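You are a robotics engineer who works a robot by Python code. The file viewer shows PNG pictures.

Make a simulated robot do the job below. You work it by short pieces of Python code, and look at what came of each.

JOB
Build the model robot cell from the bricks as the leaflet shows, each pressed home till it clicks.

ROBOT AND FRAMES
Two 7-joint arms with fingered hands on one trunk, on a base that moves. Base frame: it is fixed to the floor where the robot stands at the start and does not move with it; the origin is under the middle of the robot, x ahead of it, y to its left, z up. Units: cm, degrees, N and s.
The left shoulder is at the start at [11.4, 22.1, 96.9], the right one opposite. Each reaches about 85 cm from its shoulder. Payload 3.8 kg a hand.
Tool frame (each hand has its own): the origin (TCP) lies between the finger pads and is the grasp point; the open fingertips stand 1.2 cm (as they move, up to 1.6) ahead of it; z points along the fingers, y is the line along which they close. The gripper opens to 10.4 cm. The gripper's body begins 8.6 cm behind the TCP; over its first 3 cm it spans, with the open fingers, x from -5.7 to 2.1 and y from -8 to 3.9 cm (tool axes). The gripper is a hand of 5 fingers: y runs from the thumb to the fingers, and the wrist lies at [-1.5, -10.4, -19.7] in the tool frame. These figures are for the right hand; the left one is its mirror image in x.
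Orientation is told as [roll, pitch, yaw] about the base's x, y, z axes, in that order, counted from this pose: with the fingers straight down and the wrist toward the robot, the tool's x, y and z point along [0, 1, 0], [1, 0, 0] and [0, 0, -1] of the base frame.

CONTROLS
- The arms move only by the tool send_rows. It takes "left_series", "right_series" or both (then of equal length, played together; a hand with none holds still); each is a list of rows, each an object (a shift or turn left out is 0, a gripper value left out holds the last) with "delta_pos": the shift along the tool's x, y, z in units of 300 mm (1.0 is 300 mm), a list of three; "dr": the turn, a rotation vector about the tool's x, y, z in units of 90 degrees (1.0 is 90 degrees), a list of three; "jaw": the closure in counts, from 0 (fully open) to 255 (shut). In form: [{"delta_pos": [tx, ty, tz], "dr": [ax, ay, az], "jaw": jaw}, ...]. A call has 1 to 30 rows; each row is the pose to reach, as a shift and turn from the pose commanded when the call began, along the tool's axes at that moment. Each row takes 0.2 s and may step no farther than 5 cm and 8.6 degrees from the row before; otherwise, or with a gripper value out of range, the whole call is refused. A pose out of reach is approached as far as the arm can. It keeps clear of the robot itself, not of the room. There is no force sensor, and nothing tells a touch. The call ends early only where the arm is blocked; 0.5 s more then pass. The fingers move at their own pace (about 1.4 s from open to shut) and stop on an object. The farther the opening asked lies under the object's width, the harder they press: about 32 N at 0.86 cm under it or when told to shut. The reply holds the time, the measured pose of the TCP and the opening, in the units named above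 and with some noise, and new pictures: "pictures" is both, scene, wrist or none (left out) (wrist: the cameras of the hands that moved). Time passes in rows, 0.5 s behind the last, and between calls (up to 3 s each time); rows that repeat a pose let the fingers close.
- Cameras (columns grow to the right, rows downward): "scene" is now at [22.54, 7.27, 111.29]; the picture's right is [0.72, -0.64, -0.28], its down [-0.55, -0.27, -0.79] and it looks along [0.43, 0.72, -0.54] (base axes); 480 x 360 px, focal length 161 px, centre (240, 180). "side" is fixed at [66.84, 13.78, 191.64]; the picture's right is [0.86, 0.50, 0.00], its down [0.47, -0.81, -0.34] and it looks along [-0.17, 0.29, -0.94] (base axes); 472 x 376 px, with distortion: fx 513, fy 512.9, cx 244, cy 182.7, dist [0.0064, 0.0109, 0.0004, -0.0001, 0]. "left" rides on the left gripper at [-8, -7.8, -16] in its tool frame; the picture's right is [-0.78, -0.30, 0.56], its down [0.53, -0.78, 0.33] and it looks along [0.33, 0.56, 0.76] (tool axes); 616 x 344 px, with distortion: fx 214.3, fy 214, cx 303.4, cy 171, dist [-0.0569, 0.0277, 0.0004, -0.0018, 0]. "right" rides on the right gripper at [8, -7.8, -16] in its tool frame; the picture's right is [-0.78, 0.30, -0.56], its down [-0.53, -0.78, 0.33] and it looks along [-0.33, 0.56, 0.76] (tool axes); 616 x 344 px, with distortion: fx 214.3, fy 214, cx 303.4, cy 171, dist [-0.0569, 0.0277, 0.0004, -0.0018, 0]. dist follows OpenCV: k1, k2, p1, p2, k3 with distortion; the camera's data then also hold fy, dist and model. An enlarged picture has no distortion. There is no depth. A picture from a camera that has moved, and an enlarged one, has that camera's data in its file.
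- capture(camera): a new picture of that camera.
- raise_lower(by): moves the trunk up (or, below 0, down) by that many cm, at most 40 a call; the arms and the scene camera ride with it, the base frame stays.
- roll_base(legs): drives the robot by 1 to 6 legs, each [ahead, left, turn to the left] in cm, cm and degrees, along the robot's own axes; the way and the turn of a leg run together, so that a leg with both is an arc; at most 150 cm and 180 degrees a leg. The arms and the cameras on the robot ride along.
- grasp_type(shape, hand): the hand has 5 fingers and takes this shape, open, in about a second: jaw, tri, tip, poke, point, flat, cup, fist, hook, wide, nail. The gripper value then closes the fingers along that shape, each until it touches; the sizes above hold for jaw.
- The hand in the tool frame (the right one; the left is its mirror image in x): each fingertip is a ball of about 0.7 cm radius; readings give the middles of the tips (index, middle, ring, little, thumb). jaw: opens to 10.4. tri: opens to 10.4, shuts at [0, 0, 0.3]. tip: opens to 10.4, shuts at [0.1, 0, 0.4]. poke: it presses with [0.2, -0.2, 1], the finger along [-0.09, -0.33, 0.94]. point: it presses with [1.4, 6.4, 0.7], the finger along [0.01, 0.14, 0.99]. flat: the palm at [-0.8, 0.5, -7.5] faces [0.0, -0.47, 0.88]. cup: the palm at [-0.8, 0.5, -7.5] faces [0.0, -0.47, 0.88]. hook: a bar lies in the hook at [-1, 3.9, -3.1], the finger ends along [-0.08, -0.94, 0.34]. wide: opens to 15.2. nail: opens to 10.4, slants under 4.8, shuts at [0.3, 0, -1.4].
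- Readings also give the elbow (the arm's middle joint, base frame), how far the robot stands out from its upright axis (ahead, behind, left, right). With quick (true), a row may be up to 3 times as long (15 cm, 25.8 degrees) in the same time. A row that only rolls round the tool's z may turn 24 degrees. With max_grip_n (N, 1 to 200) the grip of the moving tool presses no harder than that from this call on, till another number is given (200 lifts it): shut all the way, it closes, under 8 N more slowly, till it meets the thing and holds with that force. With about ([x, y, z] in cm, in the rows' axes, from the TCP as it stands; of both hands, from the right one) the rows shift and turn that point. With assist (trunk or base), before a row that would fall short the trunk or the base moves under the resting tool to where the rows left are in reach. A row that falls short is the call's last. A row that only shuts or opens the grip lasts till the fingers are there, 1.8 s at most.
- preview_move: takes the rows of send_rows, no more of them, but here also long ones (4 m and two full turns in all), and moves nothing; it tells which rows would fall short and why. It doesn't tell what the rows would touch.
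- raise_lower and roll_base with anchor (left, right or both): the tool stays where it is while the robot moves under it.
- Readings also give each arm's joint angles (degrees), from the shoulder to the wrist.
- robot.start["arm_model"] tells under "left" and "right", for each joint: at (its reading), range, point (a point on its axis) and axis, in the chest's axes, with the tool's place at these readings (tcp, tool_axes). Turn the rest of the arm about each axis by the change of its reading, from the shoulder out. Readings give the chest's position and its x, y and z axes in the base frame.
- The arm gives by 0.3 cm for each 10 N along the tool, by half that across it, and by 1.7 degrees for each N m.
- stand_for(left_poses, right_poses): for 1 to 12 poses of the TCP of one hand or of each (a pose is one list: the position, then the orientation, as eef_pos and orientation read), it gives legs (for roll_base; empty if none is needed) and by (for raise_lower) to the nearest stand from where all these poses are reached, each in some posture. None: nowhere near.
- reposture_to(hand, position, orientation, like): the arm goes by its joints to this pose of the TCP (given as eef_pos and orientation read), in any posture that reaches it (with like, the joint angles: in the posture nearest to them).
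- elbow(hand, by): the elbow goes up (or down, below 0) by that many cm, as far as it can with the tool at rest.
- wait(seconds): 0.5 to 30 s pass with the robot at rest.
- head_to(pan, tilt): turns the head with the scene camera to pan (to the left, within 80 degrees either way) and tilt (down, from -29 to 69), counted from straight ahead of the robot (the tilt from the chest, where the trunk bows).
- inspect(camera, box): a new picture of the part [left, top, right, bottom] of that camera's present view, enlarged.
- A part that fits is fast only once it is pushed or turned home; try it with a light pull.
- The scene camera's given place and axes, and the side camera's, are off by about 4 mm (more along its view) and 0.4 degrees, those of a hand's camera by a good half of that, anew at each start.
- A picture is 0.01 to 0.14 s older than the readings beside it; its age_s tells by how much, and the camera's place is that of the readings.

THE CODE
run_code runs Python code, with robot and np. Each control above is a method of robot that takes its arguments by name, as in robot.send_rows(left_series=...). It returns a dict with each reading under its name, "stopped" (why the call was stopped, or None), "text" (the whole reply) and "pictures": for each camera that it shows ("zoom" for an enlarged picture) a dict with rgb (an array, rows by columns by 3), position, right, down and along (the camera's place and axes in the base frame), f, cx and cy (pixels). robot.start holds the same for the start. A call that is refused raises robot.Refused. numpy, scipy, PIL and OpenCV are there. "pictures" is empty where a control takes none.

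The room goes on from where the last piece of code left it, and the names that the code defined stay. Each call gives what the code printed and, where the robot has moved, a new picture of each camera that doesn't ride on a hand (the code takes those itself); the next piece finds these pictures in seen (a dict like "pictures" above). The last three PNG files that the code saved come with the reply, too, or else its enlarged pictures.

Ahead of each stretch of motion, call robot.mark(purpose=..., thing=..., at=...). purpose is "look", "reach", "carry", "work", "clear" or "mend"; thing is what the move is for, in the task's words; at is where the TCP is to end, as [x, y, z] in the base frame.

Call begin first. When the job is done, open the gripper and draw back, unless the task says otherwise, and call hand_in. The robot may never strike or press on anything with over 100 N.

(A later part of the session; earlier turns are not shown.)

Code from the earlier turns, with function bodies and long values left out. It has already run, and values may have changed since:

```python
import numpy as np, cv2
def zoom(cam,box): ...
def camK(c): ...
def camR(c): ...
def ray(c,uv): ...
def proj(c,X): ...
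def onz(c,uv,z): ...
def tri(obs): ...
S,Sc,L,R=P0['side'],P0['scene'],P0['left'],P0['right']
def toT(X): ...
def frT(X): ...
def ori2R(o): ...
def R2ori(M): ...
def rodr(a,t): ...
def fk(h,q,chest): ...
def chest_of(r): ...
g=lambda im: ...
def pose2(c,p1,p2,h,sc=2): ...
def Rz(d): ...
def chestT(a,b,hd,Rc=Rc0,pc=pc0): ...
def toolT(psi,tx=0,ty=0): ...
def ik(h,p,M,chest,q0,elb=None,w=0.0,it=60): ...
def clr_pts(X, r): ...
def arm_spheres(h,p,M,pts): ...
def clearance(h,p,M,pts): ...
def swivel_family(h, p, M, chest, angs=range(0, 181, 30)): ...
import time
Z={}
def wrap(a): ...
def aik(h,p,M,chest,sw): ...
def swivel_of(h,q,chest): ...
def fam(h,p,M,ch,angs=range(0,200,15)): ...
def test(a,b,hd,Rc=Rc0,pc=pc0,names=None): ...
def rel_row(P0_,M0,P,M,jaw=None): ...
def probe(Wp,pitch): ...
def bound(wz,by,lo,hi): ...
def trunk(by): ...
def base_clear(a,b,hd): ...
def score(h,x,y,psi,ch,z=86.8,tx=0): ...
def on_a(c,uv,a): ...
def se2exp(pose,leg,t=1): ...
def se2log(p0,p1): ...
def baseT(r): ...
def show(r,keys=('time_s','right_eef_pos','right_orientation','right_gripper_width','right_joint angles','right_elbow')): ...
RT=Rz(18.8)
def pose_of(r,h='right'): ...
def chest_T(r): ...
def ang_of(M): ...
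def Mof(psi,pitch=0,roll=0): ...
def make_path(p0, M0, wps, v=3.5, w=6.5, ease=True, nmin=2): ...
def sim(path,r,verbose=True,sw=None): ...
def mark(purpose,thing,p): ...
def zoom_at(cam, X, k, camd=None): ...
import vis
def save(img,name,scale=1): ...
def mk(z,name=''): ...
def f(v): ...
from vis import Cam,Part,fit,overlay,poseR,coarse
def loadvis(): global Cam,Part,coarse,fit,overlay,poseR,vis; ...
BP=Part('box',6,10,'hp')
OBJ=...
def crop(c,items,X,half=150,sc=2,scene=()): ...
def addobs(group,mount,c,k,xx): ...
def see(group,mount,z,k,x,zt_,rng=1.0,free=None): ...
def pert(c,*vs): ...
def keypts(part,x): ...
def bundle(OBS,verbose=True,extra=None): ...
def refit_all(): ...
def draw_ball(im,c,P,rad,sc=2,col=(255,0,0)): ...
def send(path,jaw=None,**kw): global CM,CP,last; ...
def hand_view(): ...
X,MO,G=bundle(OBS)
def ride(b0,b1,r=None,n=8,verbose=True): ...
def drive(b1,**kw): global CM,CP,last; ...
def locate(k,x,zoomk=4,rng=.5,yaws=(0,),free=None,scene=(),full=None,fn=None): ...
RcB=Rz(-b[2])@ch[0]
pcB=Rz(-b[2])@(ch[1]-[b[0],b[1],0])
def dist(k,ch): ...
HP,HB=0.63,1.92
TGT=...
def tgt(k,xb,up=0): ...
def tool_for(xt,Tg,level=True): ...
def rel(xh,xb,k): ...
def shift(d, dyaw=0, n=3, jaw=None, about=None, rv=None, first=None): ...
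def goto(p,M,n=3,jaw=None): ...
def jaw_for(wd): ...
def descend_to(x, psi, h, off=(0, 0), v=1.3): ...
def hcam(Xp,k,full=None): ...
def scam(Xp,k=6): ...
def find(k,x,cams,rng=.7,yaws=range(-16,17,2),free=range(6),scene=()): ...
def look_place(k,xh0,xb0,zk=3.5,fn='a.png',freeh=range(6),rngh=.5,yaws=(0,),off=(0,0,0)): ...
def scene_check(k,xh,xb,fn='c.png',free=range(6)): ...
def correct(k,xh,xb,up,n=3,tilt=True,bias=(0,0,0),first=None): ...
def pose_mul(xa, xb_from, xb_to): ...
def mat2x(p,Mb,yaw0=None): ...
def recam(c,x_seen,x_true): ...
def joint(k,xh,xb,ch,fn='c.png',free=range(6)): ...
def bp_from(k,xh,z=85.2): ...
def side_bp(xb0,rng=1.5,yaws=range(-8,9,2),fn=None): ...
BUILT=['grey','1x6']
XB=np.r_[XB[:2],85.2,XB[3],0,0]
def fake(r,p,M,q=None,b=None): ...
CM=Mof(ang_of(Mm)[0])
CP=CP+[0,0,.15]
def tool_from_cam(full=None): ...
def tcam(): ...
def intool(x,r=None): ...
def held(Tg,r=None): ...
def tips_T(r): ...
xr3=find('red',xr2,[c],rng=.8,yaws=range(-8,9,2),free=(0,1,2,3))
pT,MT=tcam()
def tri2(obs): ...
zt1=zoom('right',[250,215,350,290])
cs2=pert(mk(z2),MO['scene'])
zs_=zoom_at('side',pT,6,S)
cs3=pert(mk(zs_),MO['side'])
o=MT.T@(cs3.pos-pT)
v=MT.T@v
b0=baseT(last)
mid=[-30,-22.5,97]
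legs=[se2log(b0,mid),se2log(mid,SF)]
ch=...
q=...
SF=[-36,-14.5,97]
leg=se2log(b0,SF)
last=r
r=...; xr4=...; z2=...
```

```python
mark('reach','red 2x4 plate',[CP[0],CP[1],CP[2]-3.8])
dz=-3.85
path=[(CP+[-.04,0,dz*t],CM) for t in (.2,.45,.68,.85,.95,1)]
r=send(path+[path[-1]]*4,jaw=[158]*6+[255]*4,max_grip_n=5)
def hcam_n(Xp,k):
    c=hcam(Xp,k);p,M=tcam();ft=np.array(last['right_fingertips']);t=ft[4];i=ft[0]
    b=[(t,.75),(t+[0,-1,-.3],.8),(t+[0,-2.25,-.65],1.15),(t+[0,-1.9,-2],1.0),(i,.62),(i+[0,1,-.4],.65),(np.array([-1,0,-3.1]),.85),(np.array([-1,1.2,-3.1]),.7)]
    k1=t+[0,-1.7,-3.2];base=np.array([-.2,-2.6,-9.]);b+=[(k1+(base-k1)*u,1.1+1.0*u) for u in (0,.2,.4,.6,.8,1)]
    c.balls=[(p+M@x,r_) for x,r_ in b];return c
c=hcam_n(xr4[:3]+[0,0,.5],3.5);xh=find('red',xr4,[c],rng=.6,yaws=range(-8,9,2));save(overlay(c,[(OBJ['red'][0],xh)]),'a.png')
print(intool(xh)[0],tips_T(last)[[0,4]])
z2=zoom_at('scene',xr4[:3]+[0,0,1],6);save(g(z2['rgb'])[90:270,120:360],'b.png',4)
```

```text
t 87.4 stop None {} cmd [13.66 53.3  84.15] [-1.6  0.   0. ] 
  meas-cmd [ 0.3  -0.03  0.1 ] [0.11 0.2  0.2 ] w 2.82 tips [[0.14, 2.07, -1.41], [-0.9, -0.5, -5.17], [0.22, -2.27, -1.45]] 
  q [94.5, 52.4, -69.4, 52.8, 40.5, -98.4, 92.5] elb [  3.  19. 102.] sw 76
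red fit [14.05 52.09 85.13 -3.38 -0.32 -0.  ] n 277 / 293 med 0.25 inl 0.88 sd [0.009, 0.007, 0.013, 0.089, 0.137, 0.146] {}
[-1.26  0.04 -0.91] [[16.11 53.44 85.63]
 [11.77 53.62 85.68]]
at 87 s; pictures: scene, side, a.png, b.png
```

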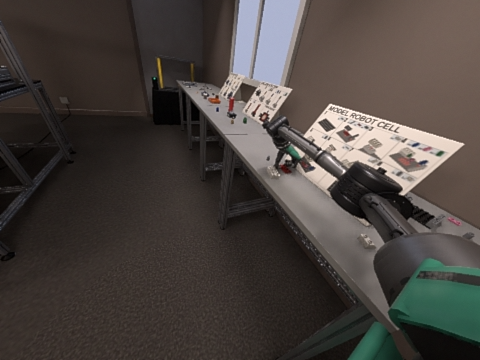

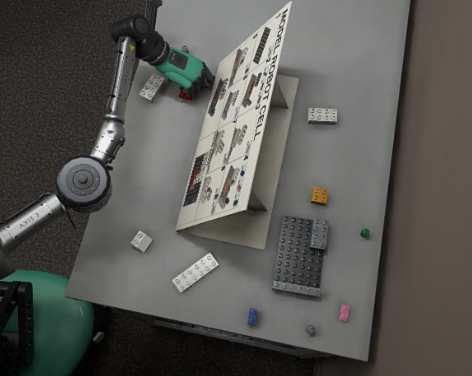

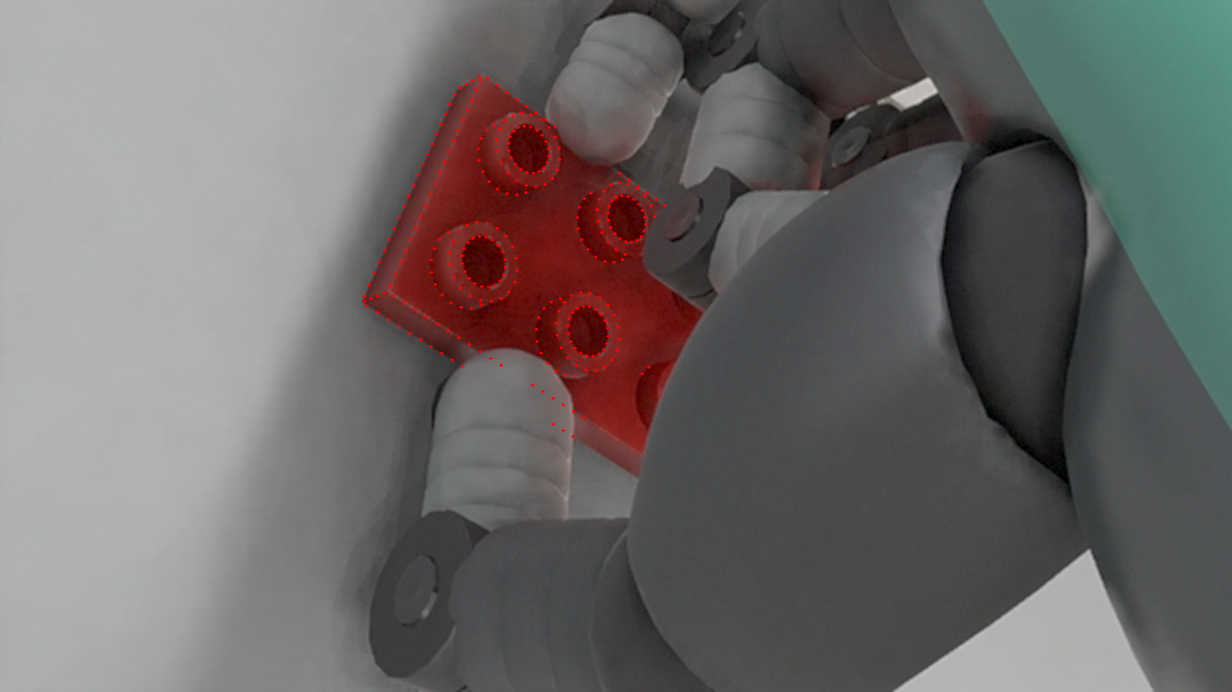

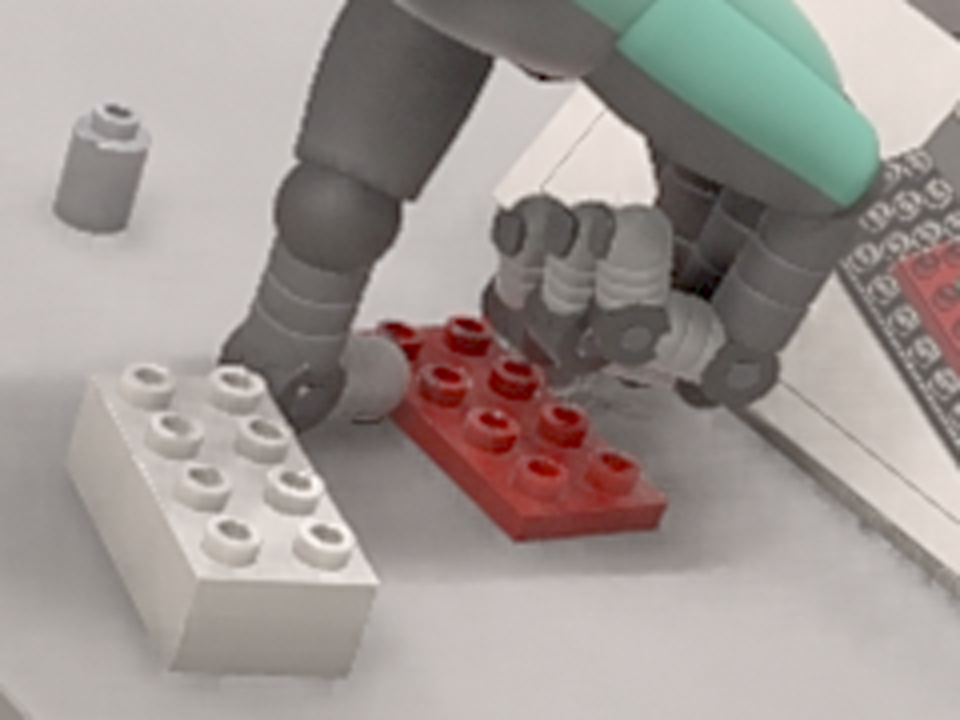

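```python
Tg=intool(xh)
mark('carry','red 2x4 plate',[44.6,16.8,85.5])
r=shift([0,0,2.4],n=3)
x0=held(Tg);c=hcam_n(x0[:3]+[0,0.8,.5],3.5);xh=find('red',x0,[c],rng=.5,yaws=range(-8,9,2));save(overlay(c,[(OBJ['red'][0],xh)]),'a.png')
print(intool(xh)[0],x0,tips_T(last)[[0,4]])
z2=zoom_at('scene',x0[:3]+[0,0,0],6);save(g(z2['rgb'])[90:270,120:360],'b.png',4)
```

```text
t 88.5 stop None {} cmd [13.66 53.3  86.55] [-1.6  0.   0. ] 
  meas-cmd [ 0.32 -0.01 -0.  ] [-0.19  0.31  0.1 ] w 2.7 tips [[0.14, 2.07, -1.41], [-0.89, -0.3, -5.76], [0.22, -2.27, -1.45]] 
  q [96.9, 52.2, -68.8, 52.4, 39.8, -100.5, 90.5] elb [  4.  19. 102.] sw 75
red fit [13.98 52.12 87.49 -3.4  -3.02  0.29] n 278 / 297 med 0.19 inl 0.85 sd [0.007, 0.006, 0.01, 0.058, 0.111, 0.099] {}
[-1.25  0.04 -0.87] [13.98 52.11 87.53 -3.52 -0.44  0.15] [[16.04 53.46 88.02]
 [11.71 53.65 88.08]]
at 88 s; pictures: scene, side, a.png, b.png
```

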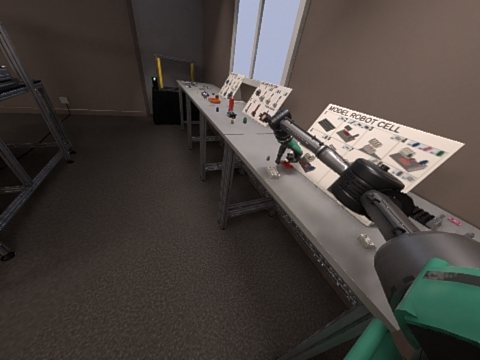

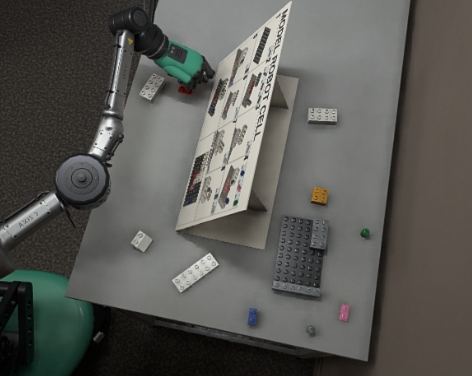

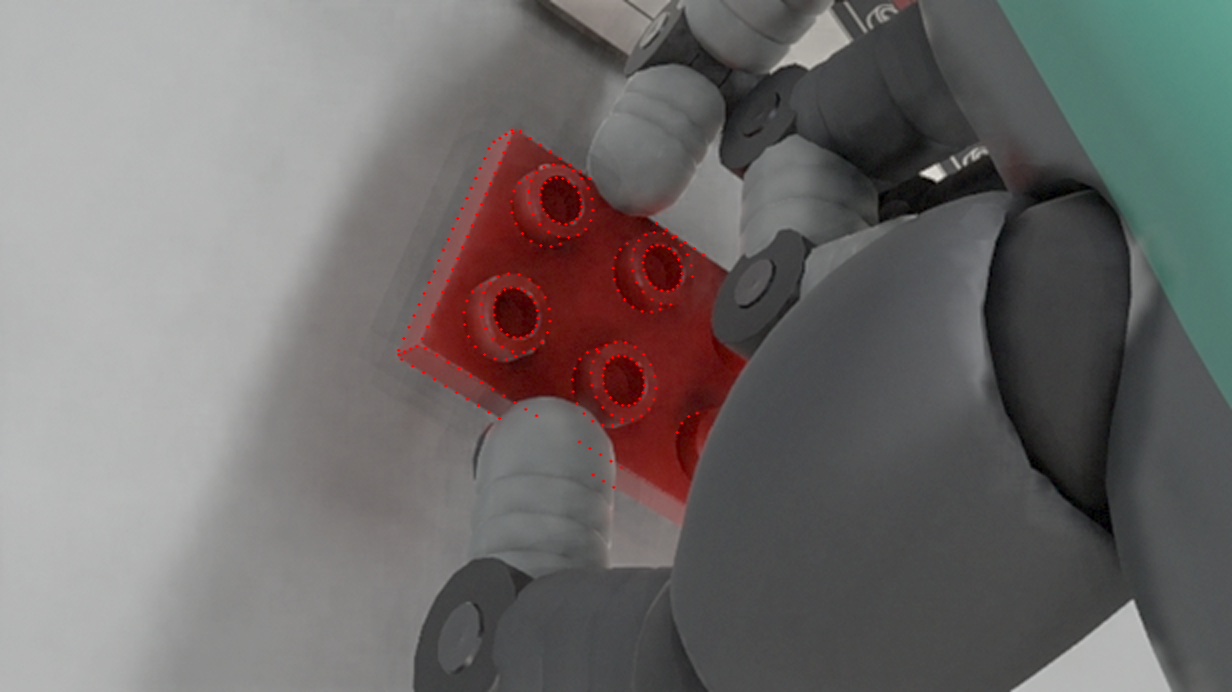

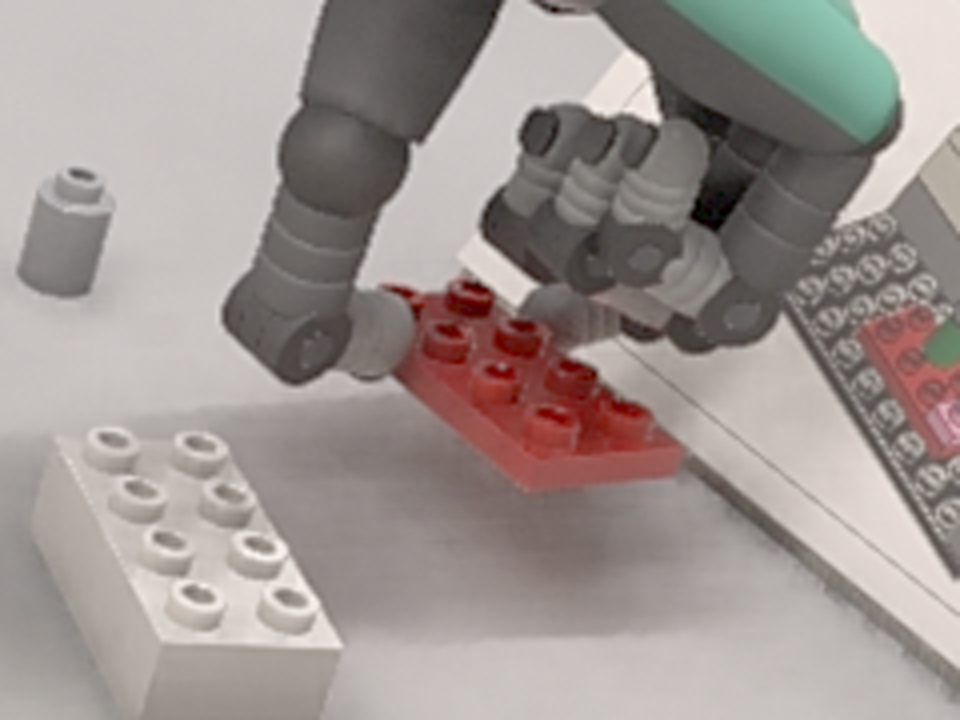

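```python
Tg=intool(xh)
def chk(ch,q,poses,names):
    out=[]
    for (x,y,z,psi),n in zip(poses,names):
        p=np.array([x,y,z]);M=Mof(psi);d=np.linalg.norm(p+M@Z['right']['wt']-ch[0]@Z['right']['S']-ch[1])
        so=[s_ for s_ in aik('right',p,M,ch,80) if s_[0][5]<0 and s_[0][0]>0]
        if so:
            qq,mg,pts=so[0];out.append('%s d%.0f m%.0f c%.0f'%(n,d,mg,clearance('right',p,M,pts).min()))
        else: out.append('%s d%.0f NO'%(n,d))
    return ' | '.join(out)
PS={'redP':(44.6,16.8,85.3,180),'whF':(5.8,49.7,86.8,74),'far':(49.5,22.8,89,89),'blue':(38.8,3.8,86.8,184),'blue0':(38.8,3.8,86.8,4),'near':(46.2,10.8,89,90),'pink':(56.7,8.4,84.3,-3),'green':(58.6,25.4,86.8,60),'RB':(50.5,3.7,86.8,90),'w26':(25.5,10.1,84.3,138),'w26P':(47.5,21.2,89,180),'tr':(22,9,98,120)}
for st in [(-8,-28.7,92),(-8,-29.5,97),(-4,-29.5,97),(-12,-28.5,95),(-5,-31,103)]:
    print(st,round(base_clear(*st),1),chk(chestT(*st,RcB,pcB),None,PS.values(),PS.keys()))
pathC=make_path(CP,CM,[(12.5,49,89.5,10),(11,38,91,55),(11,22,93,95),(18,11,94,115),(30,7,94,130)],w=7.5,v=3.2)
sim(pathC,last)
```

```text
(-8, -28.7, 92) 3.4 redP d56 m9 c5 | whF d59 m41 c6 | far d49 m40 c7 | blue d44 m11 c11 | blue0 d26 m1 c4 | near d39 m25 c12 | pink d42 m18 c2 | green d54 m53 c-1 | RB d40 m14 c8 | w26 d31 m13 c3 | w26P d61 m1 c2 | tr d28 m7 c4
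(-8, -29.5, 97) 3.1 redP d56 m8 c5 | whF d58 m42 c5 | far d49 m42 c7 | blue d44 m9 c11 | blue0 d25 m1 c4 | near d40 m19 c12 | pink d42 m19 c2 | green d54 m28 c-1 | RB d41 m8 c8 | w26 d31 m12 c3 | w26P d61 m0 c2 | tr d28 m6 c4
(-4, -29.5, 97) 3.1 redP d53 m1 c5 | whF d59 m41 c4 | far d46 m41 c7 | blue d40 m13 c11 | blue0 d23 NO | near d36 m17 c12 | pink d39 m15 c2 | green d51 m34 c-1 | RB d37 m5 c8 | w26 d28 m7 c3 | w26P d58 m6 c2 | tr d26 m2 c4
(-12, -28.5, 95) 2.6 redP d58 m4 c5 | whF d57 m43 c6 | far d52 m46 c7 | blue d47 m6 c11 | blue0 d27 m5 c4 | near d43 m22 c12 | pink d45 m23 c2 | green d57 m55 c-1 | RB d44 m13 c8 | w26 d33 m18 c3 | w26P d64 NO | tr d30 m11 c4
(-5, -31, 103) 3.5 redP d54 m10 c5 | whF d58 m41 c4 | far d47 m35 c7 | blue d42 m11 c11 | blue0 d24 NO | near d38 m11 c12 | pink d40 m18 c2 | green d52 m42 c-1 | RB d39 NO | w26 d29 m9 c3 | w26P d59 m3 c2 | tr d27 m4 c4
0 [13.3 52.  87.6] [2. 0. 0.] q [  96.   57.  -68.   62.   41. -103.   91.] e0.0 sw76 elb [  6.  18. 102.] [45.5 11.5  3.5]
1 [12.6 49.5 89.3] [9. 0. 0.] q [  95.   65.  -67.   75.   44. -104.   89.] e0.0 sw77 elb [  8.  15. 103.] [46.3 11.7  5.1]
2 [12.2 47.3 89.9] [16.  0.  0.] q [  93.   72.  -66.   86.   47. -102.   86.] e0.0 sw79 elb [ 10.  12. 103.] [46.5 11.9  5.5]
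3 [11.8 45.5 90.2] [23.  0.  0.] q [ 92.  78. -65.  93.  50. -98.  82.] e0.0 sw81 elb [ 12.   9. 104.] [46.4 12.1  5.6]
4 [11.5 43.9 90.4] [31.  0.  0.] q [ 91.  84. -65. 100.  53. -93.  77.] e0.0 sw83 elb [ 13.   6. 104.] [45.3 12.3  5.7]
5 [11.3 42.3 90.5] [38.  0.  0.] q [ 90.  89. -65. 105.  57. -88.  72.] e0.0 sw85 elb [ 14.   4. 105.] [44.6 12.7  5.7]
6 [11.1 40.5 90.7] [46.  0.  0.] q [ 90.  95. -65. 109.  61. -83.  66.] e0.0 sw87 elb [ 14.   1. 106.] [44.1 13.1  5.8]
7 [11.  38.6 90.9] [53.  0.  0.] q [ 90. 101. -66. 114.  65. -77.  59.] e0.0 sw88 elb [ 14.  -2. 106.] [43.9 13.6  5.9]
8 [11.  36.2 91.2] [61.  0.  0.] q [ 90. 108. -67. 117.  70. -71.  51.] e0.0 sw90 elb [ 14.  -6. 107.] [44.  14.1  6.1]
9 [11.  33.6 91.6] [68.  0.  0.] q [ 92. 115. -68. 121.  77. -66.  40.] e0.0 sw91 elb [ 14.  -9. 108.] [44.6 14.5  6.3]
10 [11.  30.7 92. ] [75.  0.  0.] q [ 94. 122. -70. 124.  84. -62.  28.] e0.0 sw92 elb [ 13. -12. 108.] [45.5 15.   6.7]
11 [11.  27.6 92.4] [83.  0.  0.] q [ 97. 128. -71. 126.  92. -60.  15.] e0.0 sw91 elb [ 12. -16. 108.] [46.8 15.3  7.1]
12 [11.  24.4 92.7] [90.  0.  0.] q [100. 134. -73. 127. 100. -62.   1.] e0.0 sw89 elb [ 10. -18. 107.] [47.3 15.5  7.6]
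13 [11.  21.3 93.1] [96.  0.  0.] q [104. 139. -74. 127. 107. -65. -11.] e0.0 sw86 elb [  9. -21. 106.] [46.1 15.7  8.1]
14 [12.  18.3 93.4] [102.   0.   0.] q [107. 144. -74. 126. 113. -69. -22.] e0.0 sw83 elb [  7. -22. 105.] [44.2 15.7  7.7]
15 [13.6 15.5 93.7] [106.   0.   0.] q [109. 146. -74. 122. 117. -75. -32.] e0.0 sw80 elb [  6. -23. 104.] [41.9 15.7  6.8]
16 [15.6 13.1 93.9] [110.   0.   0.] q [112. 147. -75. 118. 119. -81. -41.] e0.0 sw77 elb [  6. -24. 103.] [39.2 15.4  5.4]
17 [18. 11. 94.] [115.   0.   0.] q [112. 146. -75. 111. 121. -86. -49.] e0.0 sw75 elb [  6. -23. 102.] [36.1 15.3  4. ]
18 [20.7  9.4 94. ] [120.   0.   0.] q [112. 144. -75. 103. 122. -92. -58.] e0.0 sw74 elb [  7. -23. 103.] [32.6 15.1  3. ]
19 [23.6  8.2 94. ] [123.   0.   0.] q [112. 141. -75.  94. 122. -96. -66.] e0.0 sw74 elb [  8. -21. 103.] [29.2 14.9  2.9]
20 [26.7  7.4 94. ] [127.   0.   0.] q [ 111.  136.  -74.   84.  121. -101.  -73.] e0.0 sw73 elb [ 10. -19. 103.] [25.6 14.7  3.7]
21 [28.9  7.1 94. ] [129.   0.   0.] q [ 110.  132.  -74.   77.  121. -104.  -79.] e0.0 sw73 elb [ 11. -18. 104.] [23.2 14.5  4.7]
22 [30.  7. 94.] [130.   0.   0.] q [ 109.  130.  -74.   72.  120. -105.  -81.] e0.0 sw73 elb [ 11. -17. 104.] [21.9 14.4  5.2]
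at 88 s; pictures: none, as the robot has not moved
```

```python
def arm_spheres(h,p,M,pts):
    t=np.linspace(0,1,7)[:,None]
    X_=[pts[1]+t*(pts[3]-pts[1]),pts[3]+t*(pts[5]-pts[3])]; r=[np.linspace(8,6,7),np.linspace(6,3.5,7)]
    H=np.array([[-1.5,-7.1,-15.3,4.2],[-1.5,-4,-11.5,4.0],[-1.5,0,-8,4.0],[8.5,-8.6,-17.1,2.4],[4.5,-8.3,-16.5,1.5],[-4.8,1.6,-4.4,1.],[0.9,5.4,-4.3,1.],[0,-4.5,-4,1.6],[.3,-10.46,-19.7,3.8],[-3.3,-10.46,-19.7,3.8]])
    X_.append(p+H[:,:3]@M.T);r.append(H[:,3])
    return np.vstack(X_),np.concatenate(r)
def endq(path,ch,q):
    q=np.array(q,float)
    for p,M in path:q,e,pts=ik('right',p,M,ch,q)
    return q
def fakeb(r,b,p,M,q):
    r=fake(r,p,M,q);Rc,pc=chestT(*b,RcB,pcB);r['chest axes']=(RT@Rc).T.tolist();r['chest position']=list(frT(pc));xy=frT(np.array([b[0],b[1],0]));r['robot x, y, heading']=[xy[0],xy[1],b[2]+18.8];return r
def ridepose(b0,b1,p,M):
    Q=Rz(b1[2]-b0[2]);return Q@(p-[b0[0],b0[1],0])+[b1[0],b1[1],0],Q@M
pathC=make_path(CP,CM,[(12.5,49,89,10),(10.5,37,91,55),(9,23,93,92)],w=7.5,v=3.2)
print(sim(pathC,last,False));q1=endq(pathC,chest_T(last),last['right_joint angles']);print(q1)
b0=baseT(last);mid=np.array([-23,-26.5,95]);SB=np.array([-7.5,-28.8,90])
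f1=fake(last,*pathC[-1],q1);l1,w1=ride(b0,mid,f1,n=4)
p2,M2=ridepose(b0,mid,*pathC[-1]);f2=fakeb(last,mid,p2,M2,q1);l2,w2=ride(mid,SB,f2,n=4)
p3,M3=ridepose(mid,SB,p2,M2);f3=fakeb(last,SB,p3,M3,q1)
pt,Mt=tool_for(tgt('red',XB,1.5)+[0,0,0,180,0,0],Tg,level=False);an=ang_of(Mt);print(pt,an)
pathD=make_path(p3,M3,[(43,9,92,130),(pt[0],pt[1]-1,89.5,an[0]%360-8),(pt[0],pt[1],pt[2],an[0]%360,an[1],an[2])],w=7.5)
sim(pathD,f3)
print(chk(chestT(*SB,RcB,pcB),None,PS.values(),PS.keys()))
```

```text
[43.87 11.42  2.86]
[102.23 137.   -72.43 131.01 101.71 -62.95   0.47]
[-36.  -14.5  97.1] [ 9. 23. 93.] 92.0 [47.8 15.6 10.   8.6]
[-32.7 -17.5  96.6] [12.6 19.6 93. ] 91.0 [44.3 15.4  6.8  5.9]
[-29.4 -20.4  96.1] [16.2 16.2 93. ] 91.0 [40.8 15.1  3.7  3.9]
[-26.2 -23.5  95.5] [19.8 12.8 93. ] 90.0 [37.3 15.7  2.5  4.4]
[-23.  -26.5  95. ] [23.3  9.3 93. ] 90.0 [33.9 17.2  3.4  4.9]
[-23.  -26.5  95. ] [23.3  9.3 93. ] 90.0 [33.9 16.7  3.4  4.9]
[-19.1 -26.9  93.8] [28.   7.9 93. ] 89.0 [29.5 17.2  3.3  3.4]
[-15.2 -27.5  92.5] [32.6  6.3 93. ] 87.0 [25.1 17.9  6.5  2.9]
[-11.4 -28.1  91.2] [37.2  4.6 93. ] 86.0 [20.7 18.7 10.6  3. ]
[ -7.5 -28.8  90. ] [41.7  2.9 93. ] 85.0 [16.4 19.5 14.8  4. ]
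[44.71 16.88 86.53] [-178.68    0.08    2.98]
0 [41.8  3.4 93. ] [89.  0.  0.] q [103. 135. -72. 128. 105. -64.  -5.] e0.0 sw86 elb [ 37. -39. 106.] [15.6 19.5 14.4]
1 [42.   4.3 92.9] [96.  0.  0.] q [104. 132. -73. 124. 108. -66. -13.] e0.0 sw85 elb [ 38. -37. 105.] [14.1 19.5 13.6]
2 [42.2  5.2 92.8] [103.   0.   0.] q [105. 128. -74. 120. 111. -68. -21.] e0.0 sw84 elb [ 39. -36. 105.] [12.7 19.5 13. ]
3 [42.4  6.2 92.6] [110.   0.   0.] q [106. 125. -76. 116. 114. -70. -29.] e0.0 sw83 elb [ 40. -34. 105.] [11.4 19.5 12.4]
4 [42.6  7.2 92.4] [117.   0.   0.] q [106. 121. -77. 112. 117. -73. -37.] e0.0 sw83 elb [ 41. -33. 104.] [10.2 19.5 11.9]
5 [42.8  8.2 92.2] [124.   0.   0.] q [107. 117. -78. 107. 119. -76. -44.] e0.0 sw82 elb [ 42. -31. 104.] [ 9.  19.5 11.5]
6 [43.1  9.2 91.9] [132.   0.   0.] q [107. 112. -78. 102. 121. -79. -51.] e0.0 sw82 elb [ 43. -29. 104.] [ 8.  19.5 11.2]
7 [43.4 10.4 91.7] [139.   0.   0.] q [107. 108. -79.  97. 123. -83. -58.] e0.0 sw82 elb [ 43. -26. 104.] [ 7.1 19.5 11.1]
8 [43.7 11.5 91.5] [146.   0.   0.] q [107. 103. -79.  91. 124. -87. -65.] e0.0 sw82 elb [ 44. -24. 104.] [ 6.3 19.5 11. ]
9 [44.1 12.7 91.2] [153.   0.   0.] q [107.  98. -80.  85. 125. -91. -72.] e0.0 sw82 elb [ 44. -21. 104.] [ 5.6 18.7 10.6]
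10 [44.4 13.9 90.7] [160.   0.   0.] q [107.  93. -80.  79. 125. -95. -79.] e0.0 sw82 elb [ 44. -19. 104.] [ 5.1 17.9 10.2]
11 [44.6 15.  90.2] [167.   0.   0.] q [ 106.   88.  -80.   73.  125. -100.  -86.] e0.0 sw82 elb [ 44. -16. 104.] [ 4.9 16.9  9.7]
12 [44.7 16.  89.3] [174.   0.   0.] q [ 106.   83.  -81.   67.  124. -103.  -94.] e0.0 sw83 elb [ 43. -14. 104.] [ 5.1 16.1  8.9]
13 [44.7 16.6 87.5] [179.   0.   2.] q [ 104.   79.  -82.   62.  123. -106.  -99.] e0.0 sw84 elb [ 43. -12. 104.] [ 5.3 15.1  7.4]
14 [44.7 16.9 86.5] [-179.    0.    3.] q [ 104.   77.  -83.   60.  122. -107. -101.] e0.0 sw85 elb [ 42. -11. 104.] [ 5.4 14.5  6.6]
redP d56 m10 c5 | whF d60 m35 c8 | far d49 m25 c6 | blue d43 m12 c11 | blue0 d26 NO | near d39 m28 c11 | pink d42 m17 c1 | green d54 m53 c-0 | RB d40 m17 c7 | w26 d31 m13 c3 | w26P d61 m2 c3 | tr d29 m7 c5
at 88 s; pictures: none, as the robot has not moved
```

```python
pathC=make_path(CP,CM,[(12.5,49,89,10),(10.5,37,91,55),(8.5,22,93,92)],w=7,v=3.0)
r=send(pathC)
SB=np.array([-7.5,-28.6,91.5]);b0=baseT(last)
legs=[se2log(b0,mid),se2log(mid,SB)]
r=robot.roll_base(legs=legs);last=r
pm,Mm=pose_of(r);CP=pm.copy();CM=Mof(ang_of(Mm)[0]);print(baseT(r),r['stopped'],r.get('cut short'),CP,ang_of(Mm),r['time_s'],r['right_gripper_width'])
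x0=held(Tg);c=hcam_n(x0[:3]+[0,0,.5],3.5);xh=find('red',x0,[c],rng=.5,yaws=range(-6,7,2));save(overlay(c,[(OBJ['red'][0],xh)]),'a.png')
print(intool(xh)[0],x0)
```

```text
t 92.1 stop None {} cmd [ 8.5 22.  93. ] [92.  0.  0.] 
  meas-cmd [0.34 0.08 0.07] [0.09 0.2  0.1 ] w 2.68 tips [[0.14, 2.07, -1.41], [-0.89, -0.3, -5.76], [0.22, -2.27, -1.45]] 
  q [106.7, 138.4, -73.7, 132.0, 101.4, -66.1, -0.4] elb [  9. -20. 105.] sw 84
[ -7.62 -28.92  91.3 ] None None [40.36  3.34 93.06] [86.6  0.   0.3] 95.6 2.68
red fit [41.48  3.31 93.89 84.5  -3.01 -5.59] n 287 / 303 med 0.20 inl 0.95 sd [0.006, 0.007, 0.012, 0.057, 0.108, 0.102] {}
[-1.26  0.06 -0.84] [41.47  3.3  93.92 84.62 -0.16 -2.7 ]
at 96 s; pictures: scene, side, a.png
```

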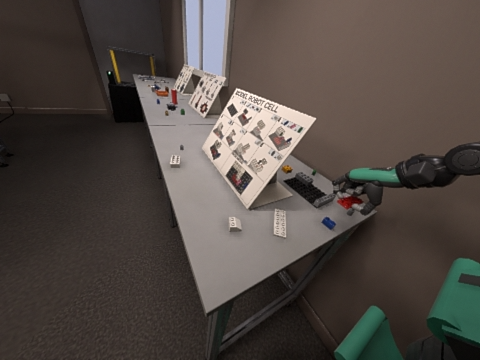

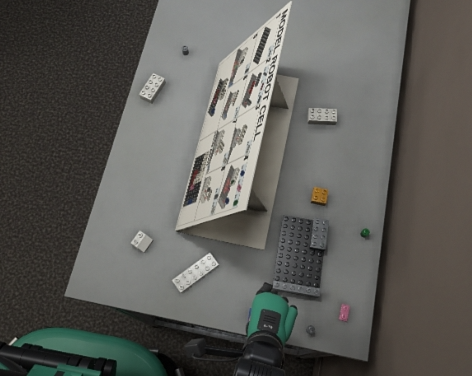

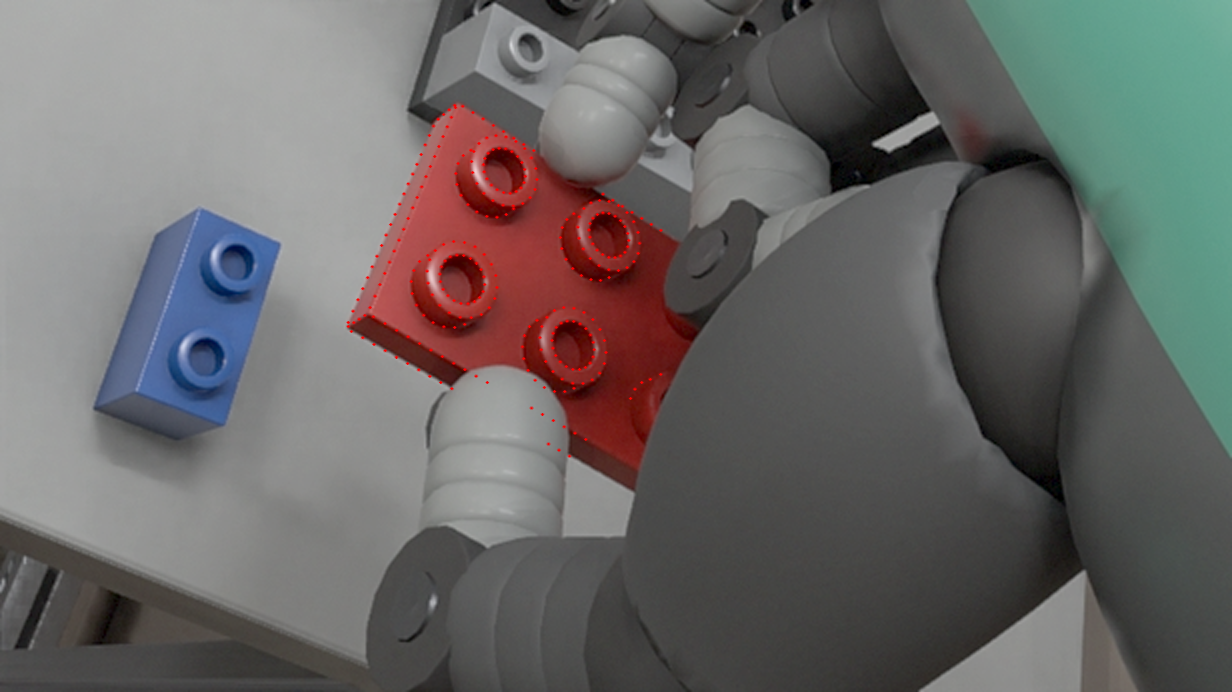

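```python
TGT['red']=(-1.6,0,HP,180)
Tg=intool(xh);pt,Mt=tool_for(tgt('red',XB,1.3),Tg,level=False);an=ang_of(Mt);an[0]%=360;print(pt,an)
pathD=make_path(CP,CM,[(43,9,92.5,130),(pt[0],pt[1]-.8,90,an[0]-8,an[1]*.7,an[2]*.7),(pt[0],pt[1],pt[2]+1.2,*an),(pt[0],pt[1],pt[2],*an)],w=7.5,v=2.5)
w=sim(pathD,last,False);print(w,endq(pathD,chest_T(last),last['right_joint angles']))
HC=[hcam_n]
def look_place(k,xh0,xb0,zk=3.5,fn='a.png',freeh=range(6),rngh=.5,yaws=(0,),off=(0,0,0),bpv=((-1.5,-4.5),(-1.5,4)),rngb=.6):
    full=hand_view();part=OBJ[k][0];hc=HC[0]
    ch=hc(xh0[:3]+[0,0,.7*part.H(vis.D)]+off,zk)
    xh=find(k,xh0,[ch],rng=rngh,yaws=yaws,free=freeh)
    cb=[ch]+[hc(xb0[:3]+[dx,dy,1],3.5) for dx,dy in bpv]
    sc=[(part,xh)]+[(OBJ[j][0],tgt(j,xb0)) for j in BUILT]
    x0=coarse(cb,BP,xb0,rng=rngb,step=.06,scene=sc)
    sc=[(part,xh)]+[(OBJ[j][0],tgt(j,x0)) for j in BUILT]
    xx,info=fit(cb,BP,x0,free=(0,1,2,3),ws=(.1,.07),scene=sc,verbose=False)
    print('bp',end='');xb,info=fit(cb,BP,xx,free=range(6),ws=(.06,.05),scene=sc)
    d,rv=rel(xh,xb,k);print('  offset from seat',d.round(3).tolist(),'rot',rv.round(2),'in tool',intool(xh)[0])
    if fn:save(overlay(ch,[(part,xh),(BP,xb)]+[(OBJ[j][0],tgt(j,xb)) for j in BUILT]),fn)
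    return xh,xb,ch
if w.min()>3:
    r=send(pathD)
    xh,XB,ch=look_place('red',held(Tg),XB,zk=3,off=(0,-1.5,0),bpv=((1,-4),(-2.5,-4)),yaws=(-2,0,2));xj=joint('red',xh,XB,ch)
```

```text
[44.7  16.83 86.43] [181.32  -2.59   6.04]
[ 4.21 14.41  6.53] [ 105.2    76.67  -87.39   54.66  125.19 -109.84 -102.67]
t 99.0 stop None {} cmd [44.7  16.83 86.43] [-178.68   -2.59    6.04] 
  meas-cmd [-0.1   0.06 -0.05] [-0.27  0.2  -0.3 ] w 2.66 tips [[0.14, 2.07, -1.41], [-0.89, -0.3, -5.76], [0.22, -2.27, -1.45]] 
  q [101.6, 76.3, -82.6, 54.3, 124.0, -110.5, -102.1] elb [ 42.  -9. 104.] sw 86
red fit [ 44.61  18.18  87.14 179.06   0.45  -0.07] n 278 / 303 med 0.17 inl 0.94 sd [0.008, 0.004, 0.011, 0.057, 0.106, 0.099] {}
bp fit [46.05 17.94 85.13  0.21 -0.75 -0.07] n 1751 / 2412 med 0.65 inl 0.53 sd [0.011, 0.005, 0.021, 0.055, 0.169, 0.148] {}
  offset from seat [0.167, 0.216, 1.391] rot [ 1.2  -0.   -1.15] in tool [-1.23 -0.01 -0.92]
  joint: offset [0.146, 0.226, 1.363] rot [ 1.36  0.14 -1.17] n 688 med 0.37 scene shift [-0.15 -0.02  0.21  1.03]
at 99 s; pictures: scene, side, a.png, c.png
```

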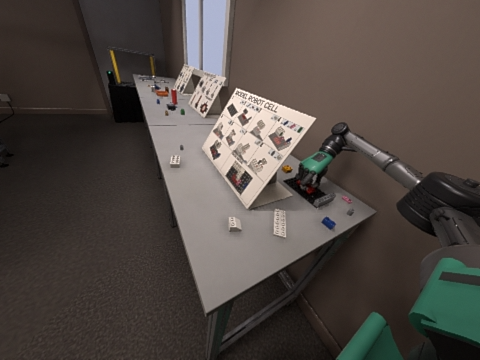

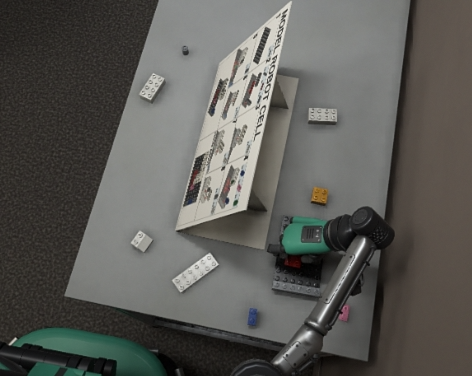

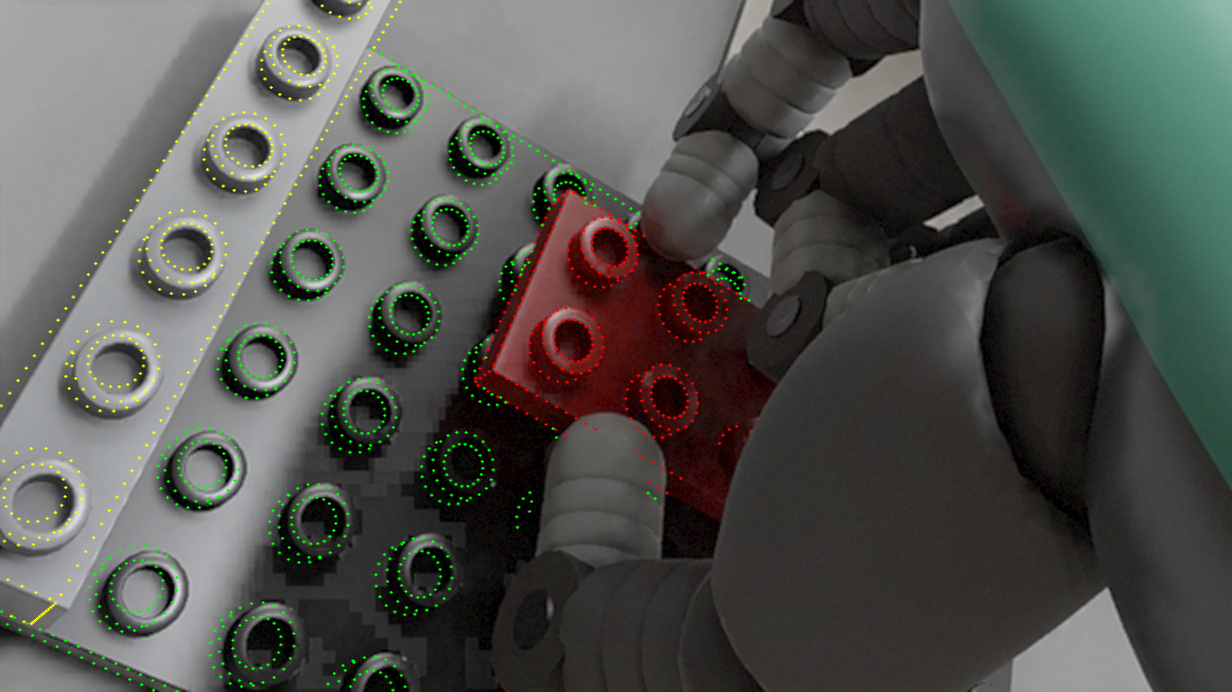

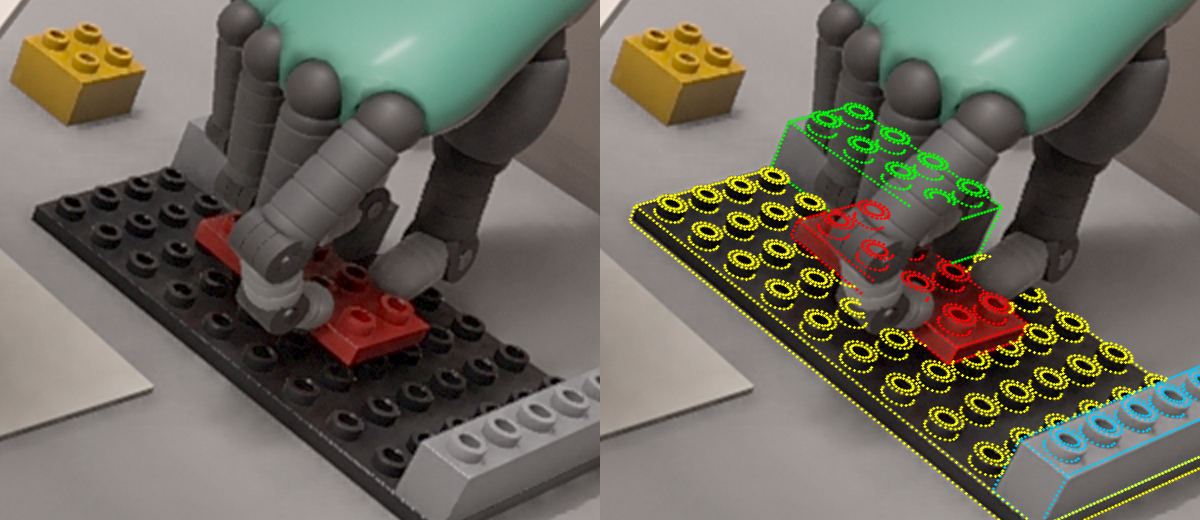

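```python
class Asm:
    kind='asm'
    def __init__(s,names):
        s.items=[(BP,np.zeros(6))]+[(OBJ[j][0],np.array([*TGT[j][:3],TGT[j][3],0,0])) for j in names];s._c={}
    def H(s,d): return 1.
    def feats(s,d,cl):
        key=tuple(np.round(cl,3))
        if key not in s._c:
            Xs,Ts,Ls=[],[],[]
            for i,(pt,x) in enumerate(s.items):
                R_=poseR(x);X_,T_,L_=pt.feats(d,(cl-x[:3])@R_)
                Xs.append(X_@R_.T+x[:3]);Ts.append(T_@R_.T);Ls.append(L_)
            X_,T_,L_=np.vstack(Xs),np.vstack(Ts),np.concatenate(Ls)
            ok=~s.inside(d,X_+[0,0,.03],eps=.05);s._c={key:(X_[ok],T_[ok],L_[ok]),**dict(list(s._c.items())[:12])}
        return s._c[key]
    def inside(s,d,Y,eps=.012):
        m=np.zeros(Y.shape[:-1],bool)
        for pt,x in s.items:m|=pt.inside(d,(Y-x[:3])@poseR(x),eps)
        return m
def fit_asm(cams,xb0,scene=(),rng=.6,yaws=(-3,-2,-1,0,1,2,3),free=range(6),verbose=True):
    A=Asm(BUILT);x0=coarse(cams,A,xb0,rng=rng,step=.075,yaws=yaws,scene=scene)
    xx,info=fit(cams,A,x0,free=(0,1,3),ws=(.15,.1),scene=scene,verbose=False)
    xx,info=fit(cams,A,xx,free=(0,1,2,3),ws=(.1,.07),scene=scene,verbose=False)
    if verbose:print('asm',end='')
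    xb,info=fit(cams,A,xx,free=free,ws=(.06,.05),scene=scene,verbose=verbose);return xb,info
def look_place(k,xh0,xb0,zk=3.5,fn='a.png',freeh=range(6),rngh=.5,yaws=(0,),off=(0,0,0),bpv=((-1.5,-4.5),(-1.5,4)),rngb=.6,byaws=(-1,0,1)):
    full=hand_view();part=OBJ[k][0];hc=HC[0];xb0=np.r_[xb0[:2],85.2,xb0[3],0,0]
    ch=hc(xh0[:3]+[0,0,.7*part.H(vis.D)]+off,zk)
    xh=find(k,xh0,[ch],rng=rngh,yaws=yaws,free=freeh)
    cb=[ch]+[hc(xb0[:3]+[dx,dy,1],3.5) for dx,dy in bpv]
    xb,info=fit_asm(cb,xb0,[(part,xh)],rng=rngb,yaws=byaws)
    d,rv=rel(xh,xb,k);print('  offset from seat',d.round(3).tolist(),'rot',rv.round(2),'in tool',intool(xh)[0])
    if fn:save(overlay(ch,[(part,xh),(Asm(BUILT),xb)]),fn)
    return xh,xb,ch
def joint(k,xh,xb,ch,fn='c.png',free=range(6)):
    c=scam(xh[:3]+[0,0,.3]);c.balls=list(ch.balls);part=OBJ[k][0];A=Asm(BUILT)
    xb2,info0=fit_asm([c],xb,[(part,xh)],rng=.5,yaws=(0,),free=(0,1,2,3),verbose=False)
    c=recam(c,xb2,xb)
    xs,info=fit([ch,c],part,xh,free=free,scene=[(A,xb)],ws=(.1,.07,.05),verbose=False)
    d,rv=rel(xs,xb,k);print('  joint: offset',d.round(3).tolist(),'rot',rv.round(2),'n',info['n'],'med %.2f'%info['med'],'scene shift',(xb2-xb)[:4],'med %.2f'%info0['med'])
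    if fn:save(np.hstack([overlay(c,[],sc=3)[180:900,330:1110],overlay(c,[(part,xs),(A,xb)],sc=3)[180:900,330:1110]]),fn)
    return xs
t0=time.time()
xh,XB,ch=look_place('red',xh,XB,zk=3,off=(0,-1.5,0),bpv=((1,-5),(-2.5,-5)),byaws=(-1,0,1,2,3,4));xj=joint('red',xh,XB,ch);print(time.time()-t0)
```

```text
red fit [ 44.62  18.18  87.15 179.     0.6   -0.23] n 283 / 303 med 0.20 inl 0.94 sd [0.01, 0.005, 0.013, 0.072, 0.135, 0.126] {}
asm fit [45.88 17.98 85.22  1.93 -0.02  0.06] n 3344 / 3480 med 0.26 inl 0.85 sd [0.001, 0.001, 0.002, 0.007, 0.017, 0.015] {}
  offset from seat [0.341, 0.238, 1.298] rot [ 0.63 -0.28 -2.93] in tool [-1.23 -0.01 -0.93]
  joint: offset [0.315, 0.253, 1.259] rot [ 0.73 -0.24 -2.86] n 683 med 0.30 scene shift [ 0.19  0.06 -0.02 -0.05] med 0.33
30.684837579727173
at 99 s; pictures: a.png, c.png
```

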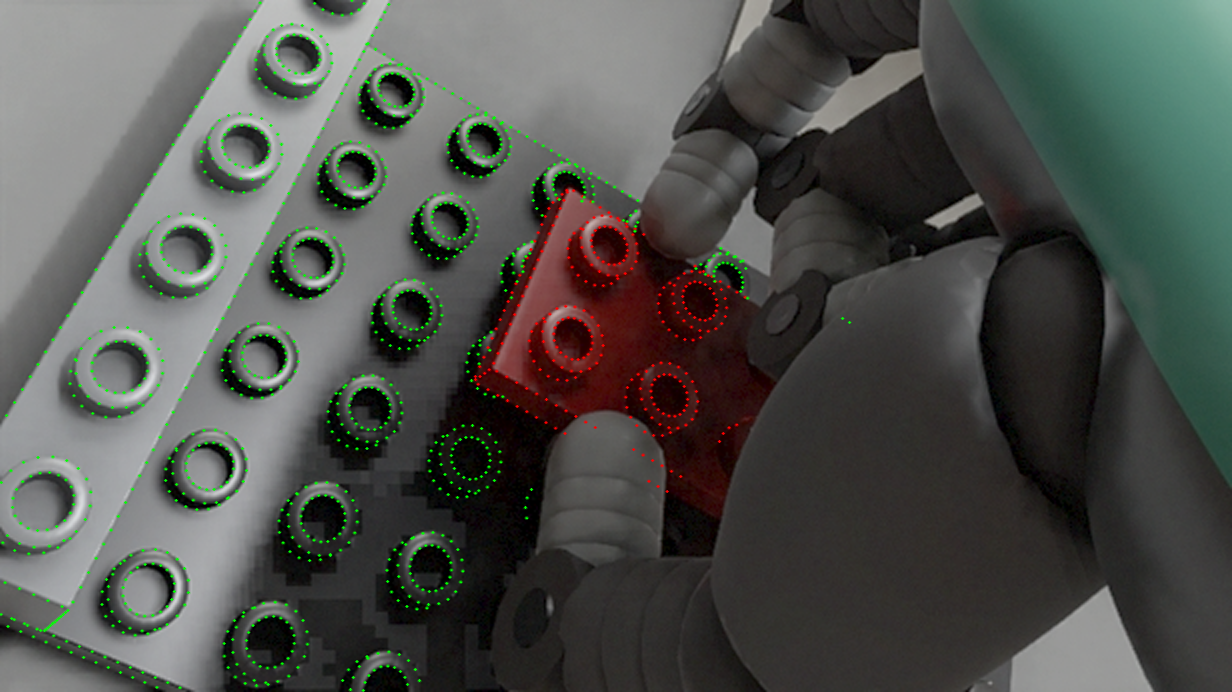

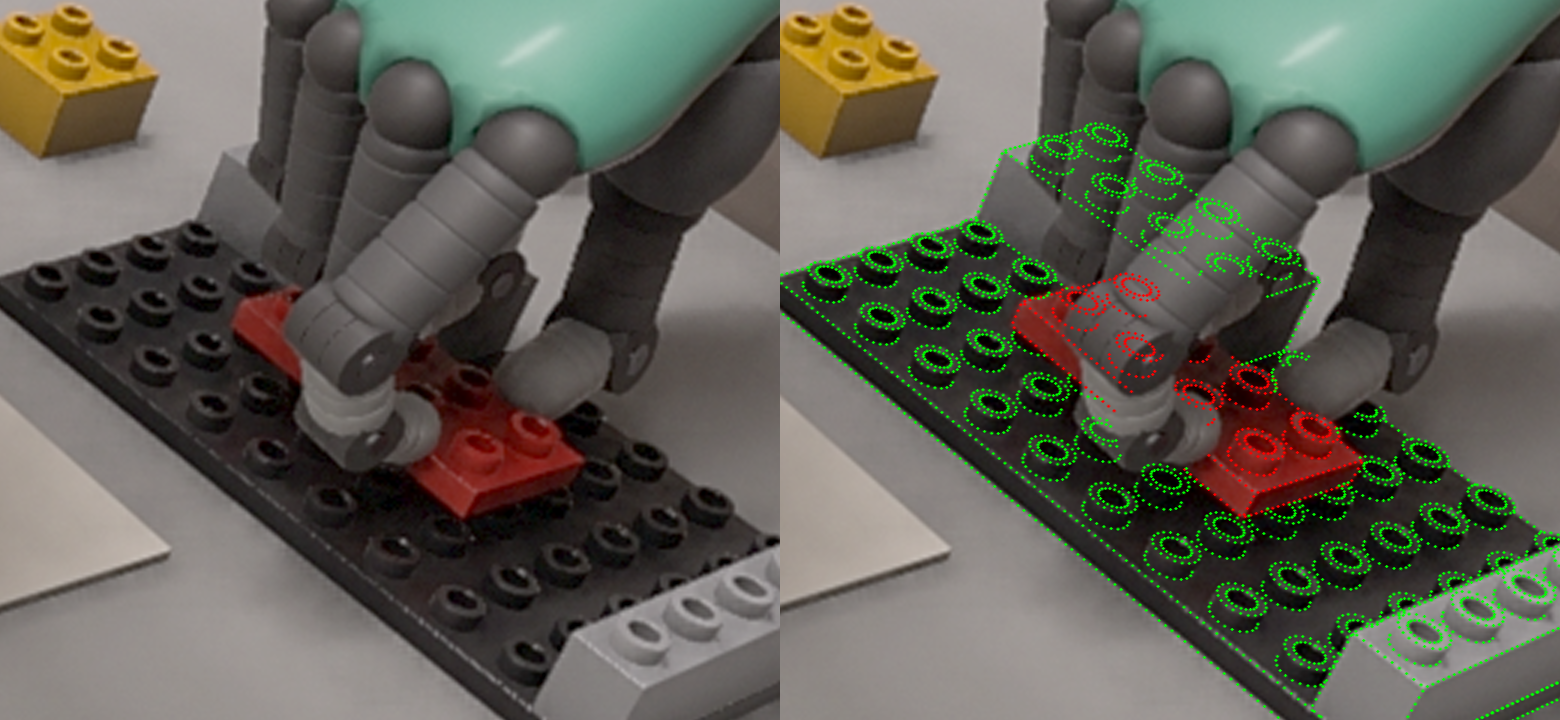

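```python
def avg(a,b): 
    b=b.copy();b[3]=a[3]+wrap(b[3]-a[3]);return (a+b)/2
Tg=intool(xh);r=correct('red',avg(xh,xj),XB,0.68,n=3)
xh,XB,ch=look_place('red',held(Tg),XB,zk=3,off=(0,-1.5,0),bpv=((1,-5),(-2.5,-5)),byaws=(0,));xj=joint('red',xh,XB,ch)
```

```text
t 100.1 stop None {} cmd [44.44 16.56 85.84] [-175.82   -2.89    6.7 ] 
  meas-cmd [-0.04  0.04  0.03] [-0.22  0.4  -0.17] w 2.66 tips [[0.14, 2.07, -1.41], [-0.89, -0.3, -5.76], [0.22, -2.27, -1.45]] 
  q [100.9, 75.5, -82.7, 53.9, 123.7, -111.9, -104.4] elb [ 41.  -8. 104.] sw 87
red fit [  44.36   17.89   86.53 -178.1     0.07    0.27] n 284 / 302 med 0.17 inl 0.95 sd [0.008, 0.004, 0.011, 0.057, 0.108, 0.099] {}
asm fit [45.98 17.95 85.13  1.95 -0.09  0.03] n 3106 / 3234 med 0.27 inl 0.86 sd [0.001, 0.001, 0.002, 0.007, 0.018, 0.016] {}
  offset from seat [-0.025, -0.013, 0.764] rot [ 0.16  0.24 -0.05] in tool [-1.24 -0.01 -0.91]
  joint: offset [-0.045, -0.009, 0.734] rot [0.05 0.25 0.1 ] n 716 med 0.26 scene shift [ 0.08  0.06  0.09 -0.11] med 0.34
at 100 s; pictures: scene, side, a.png, c.png
```

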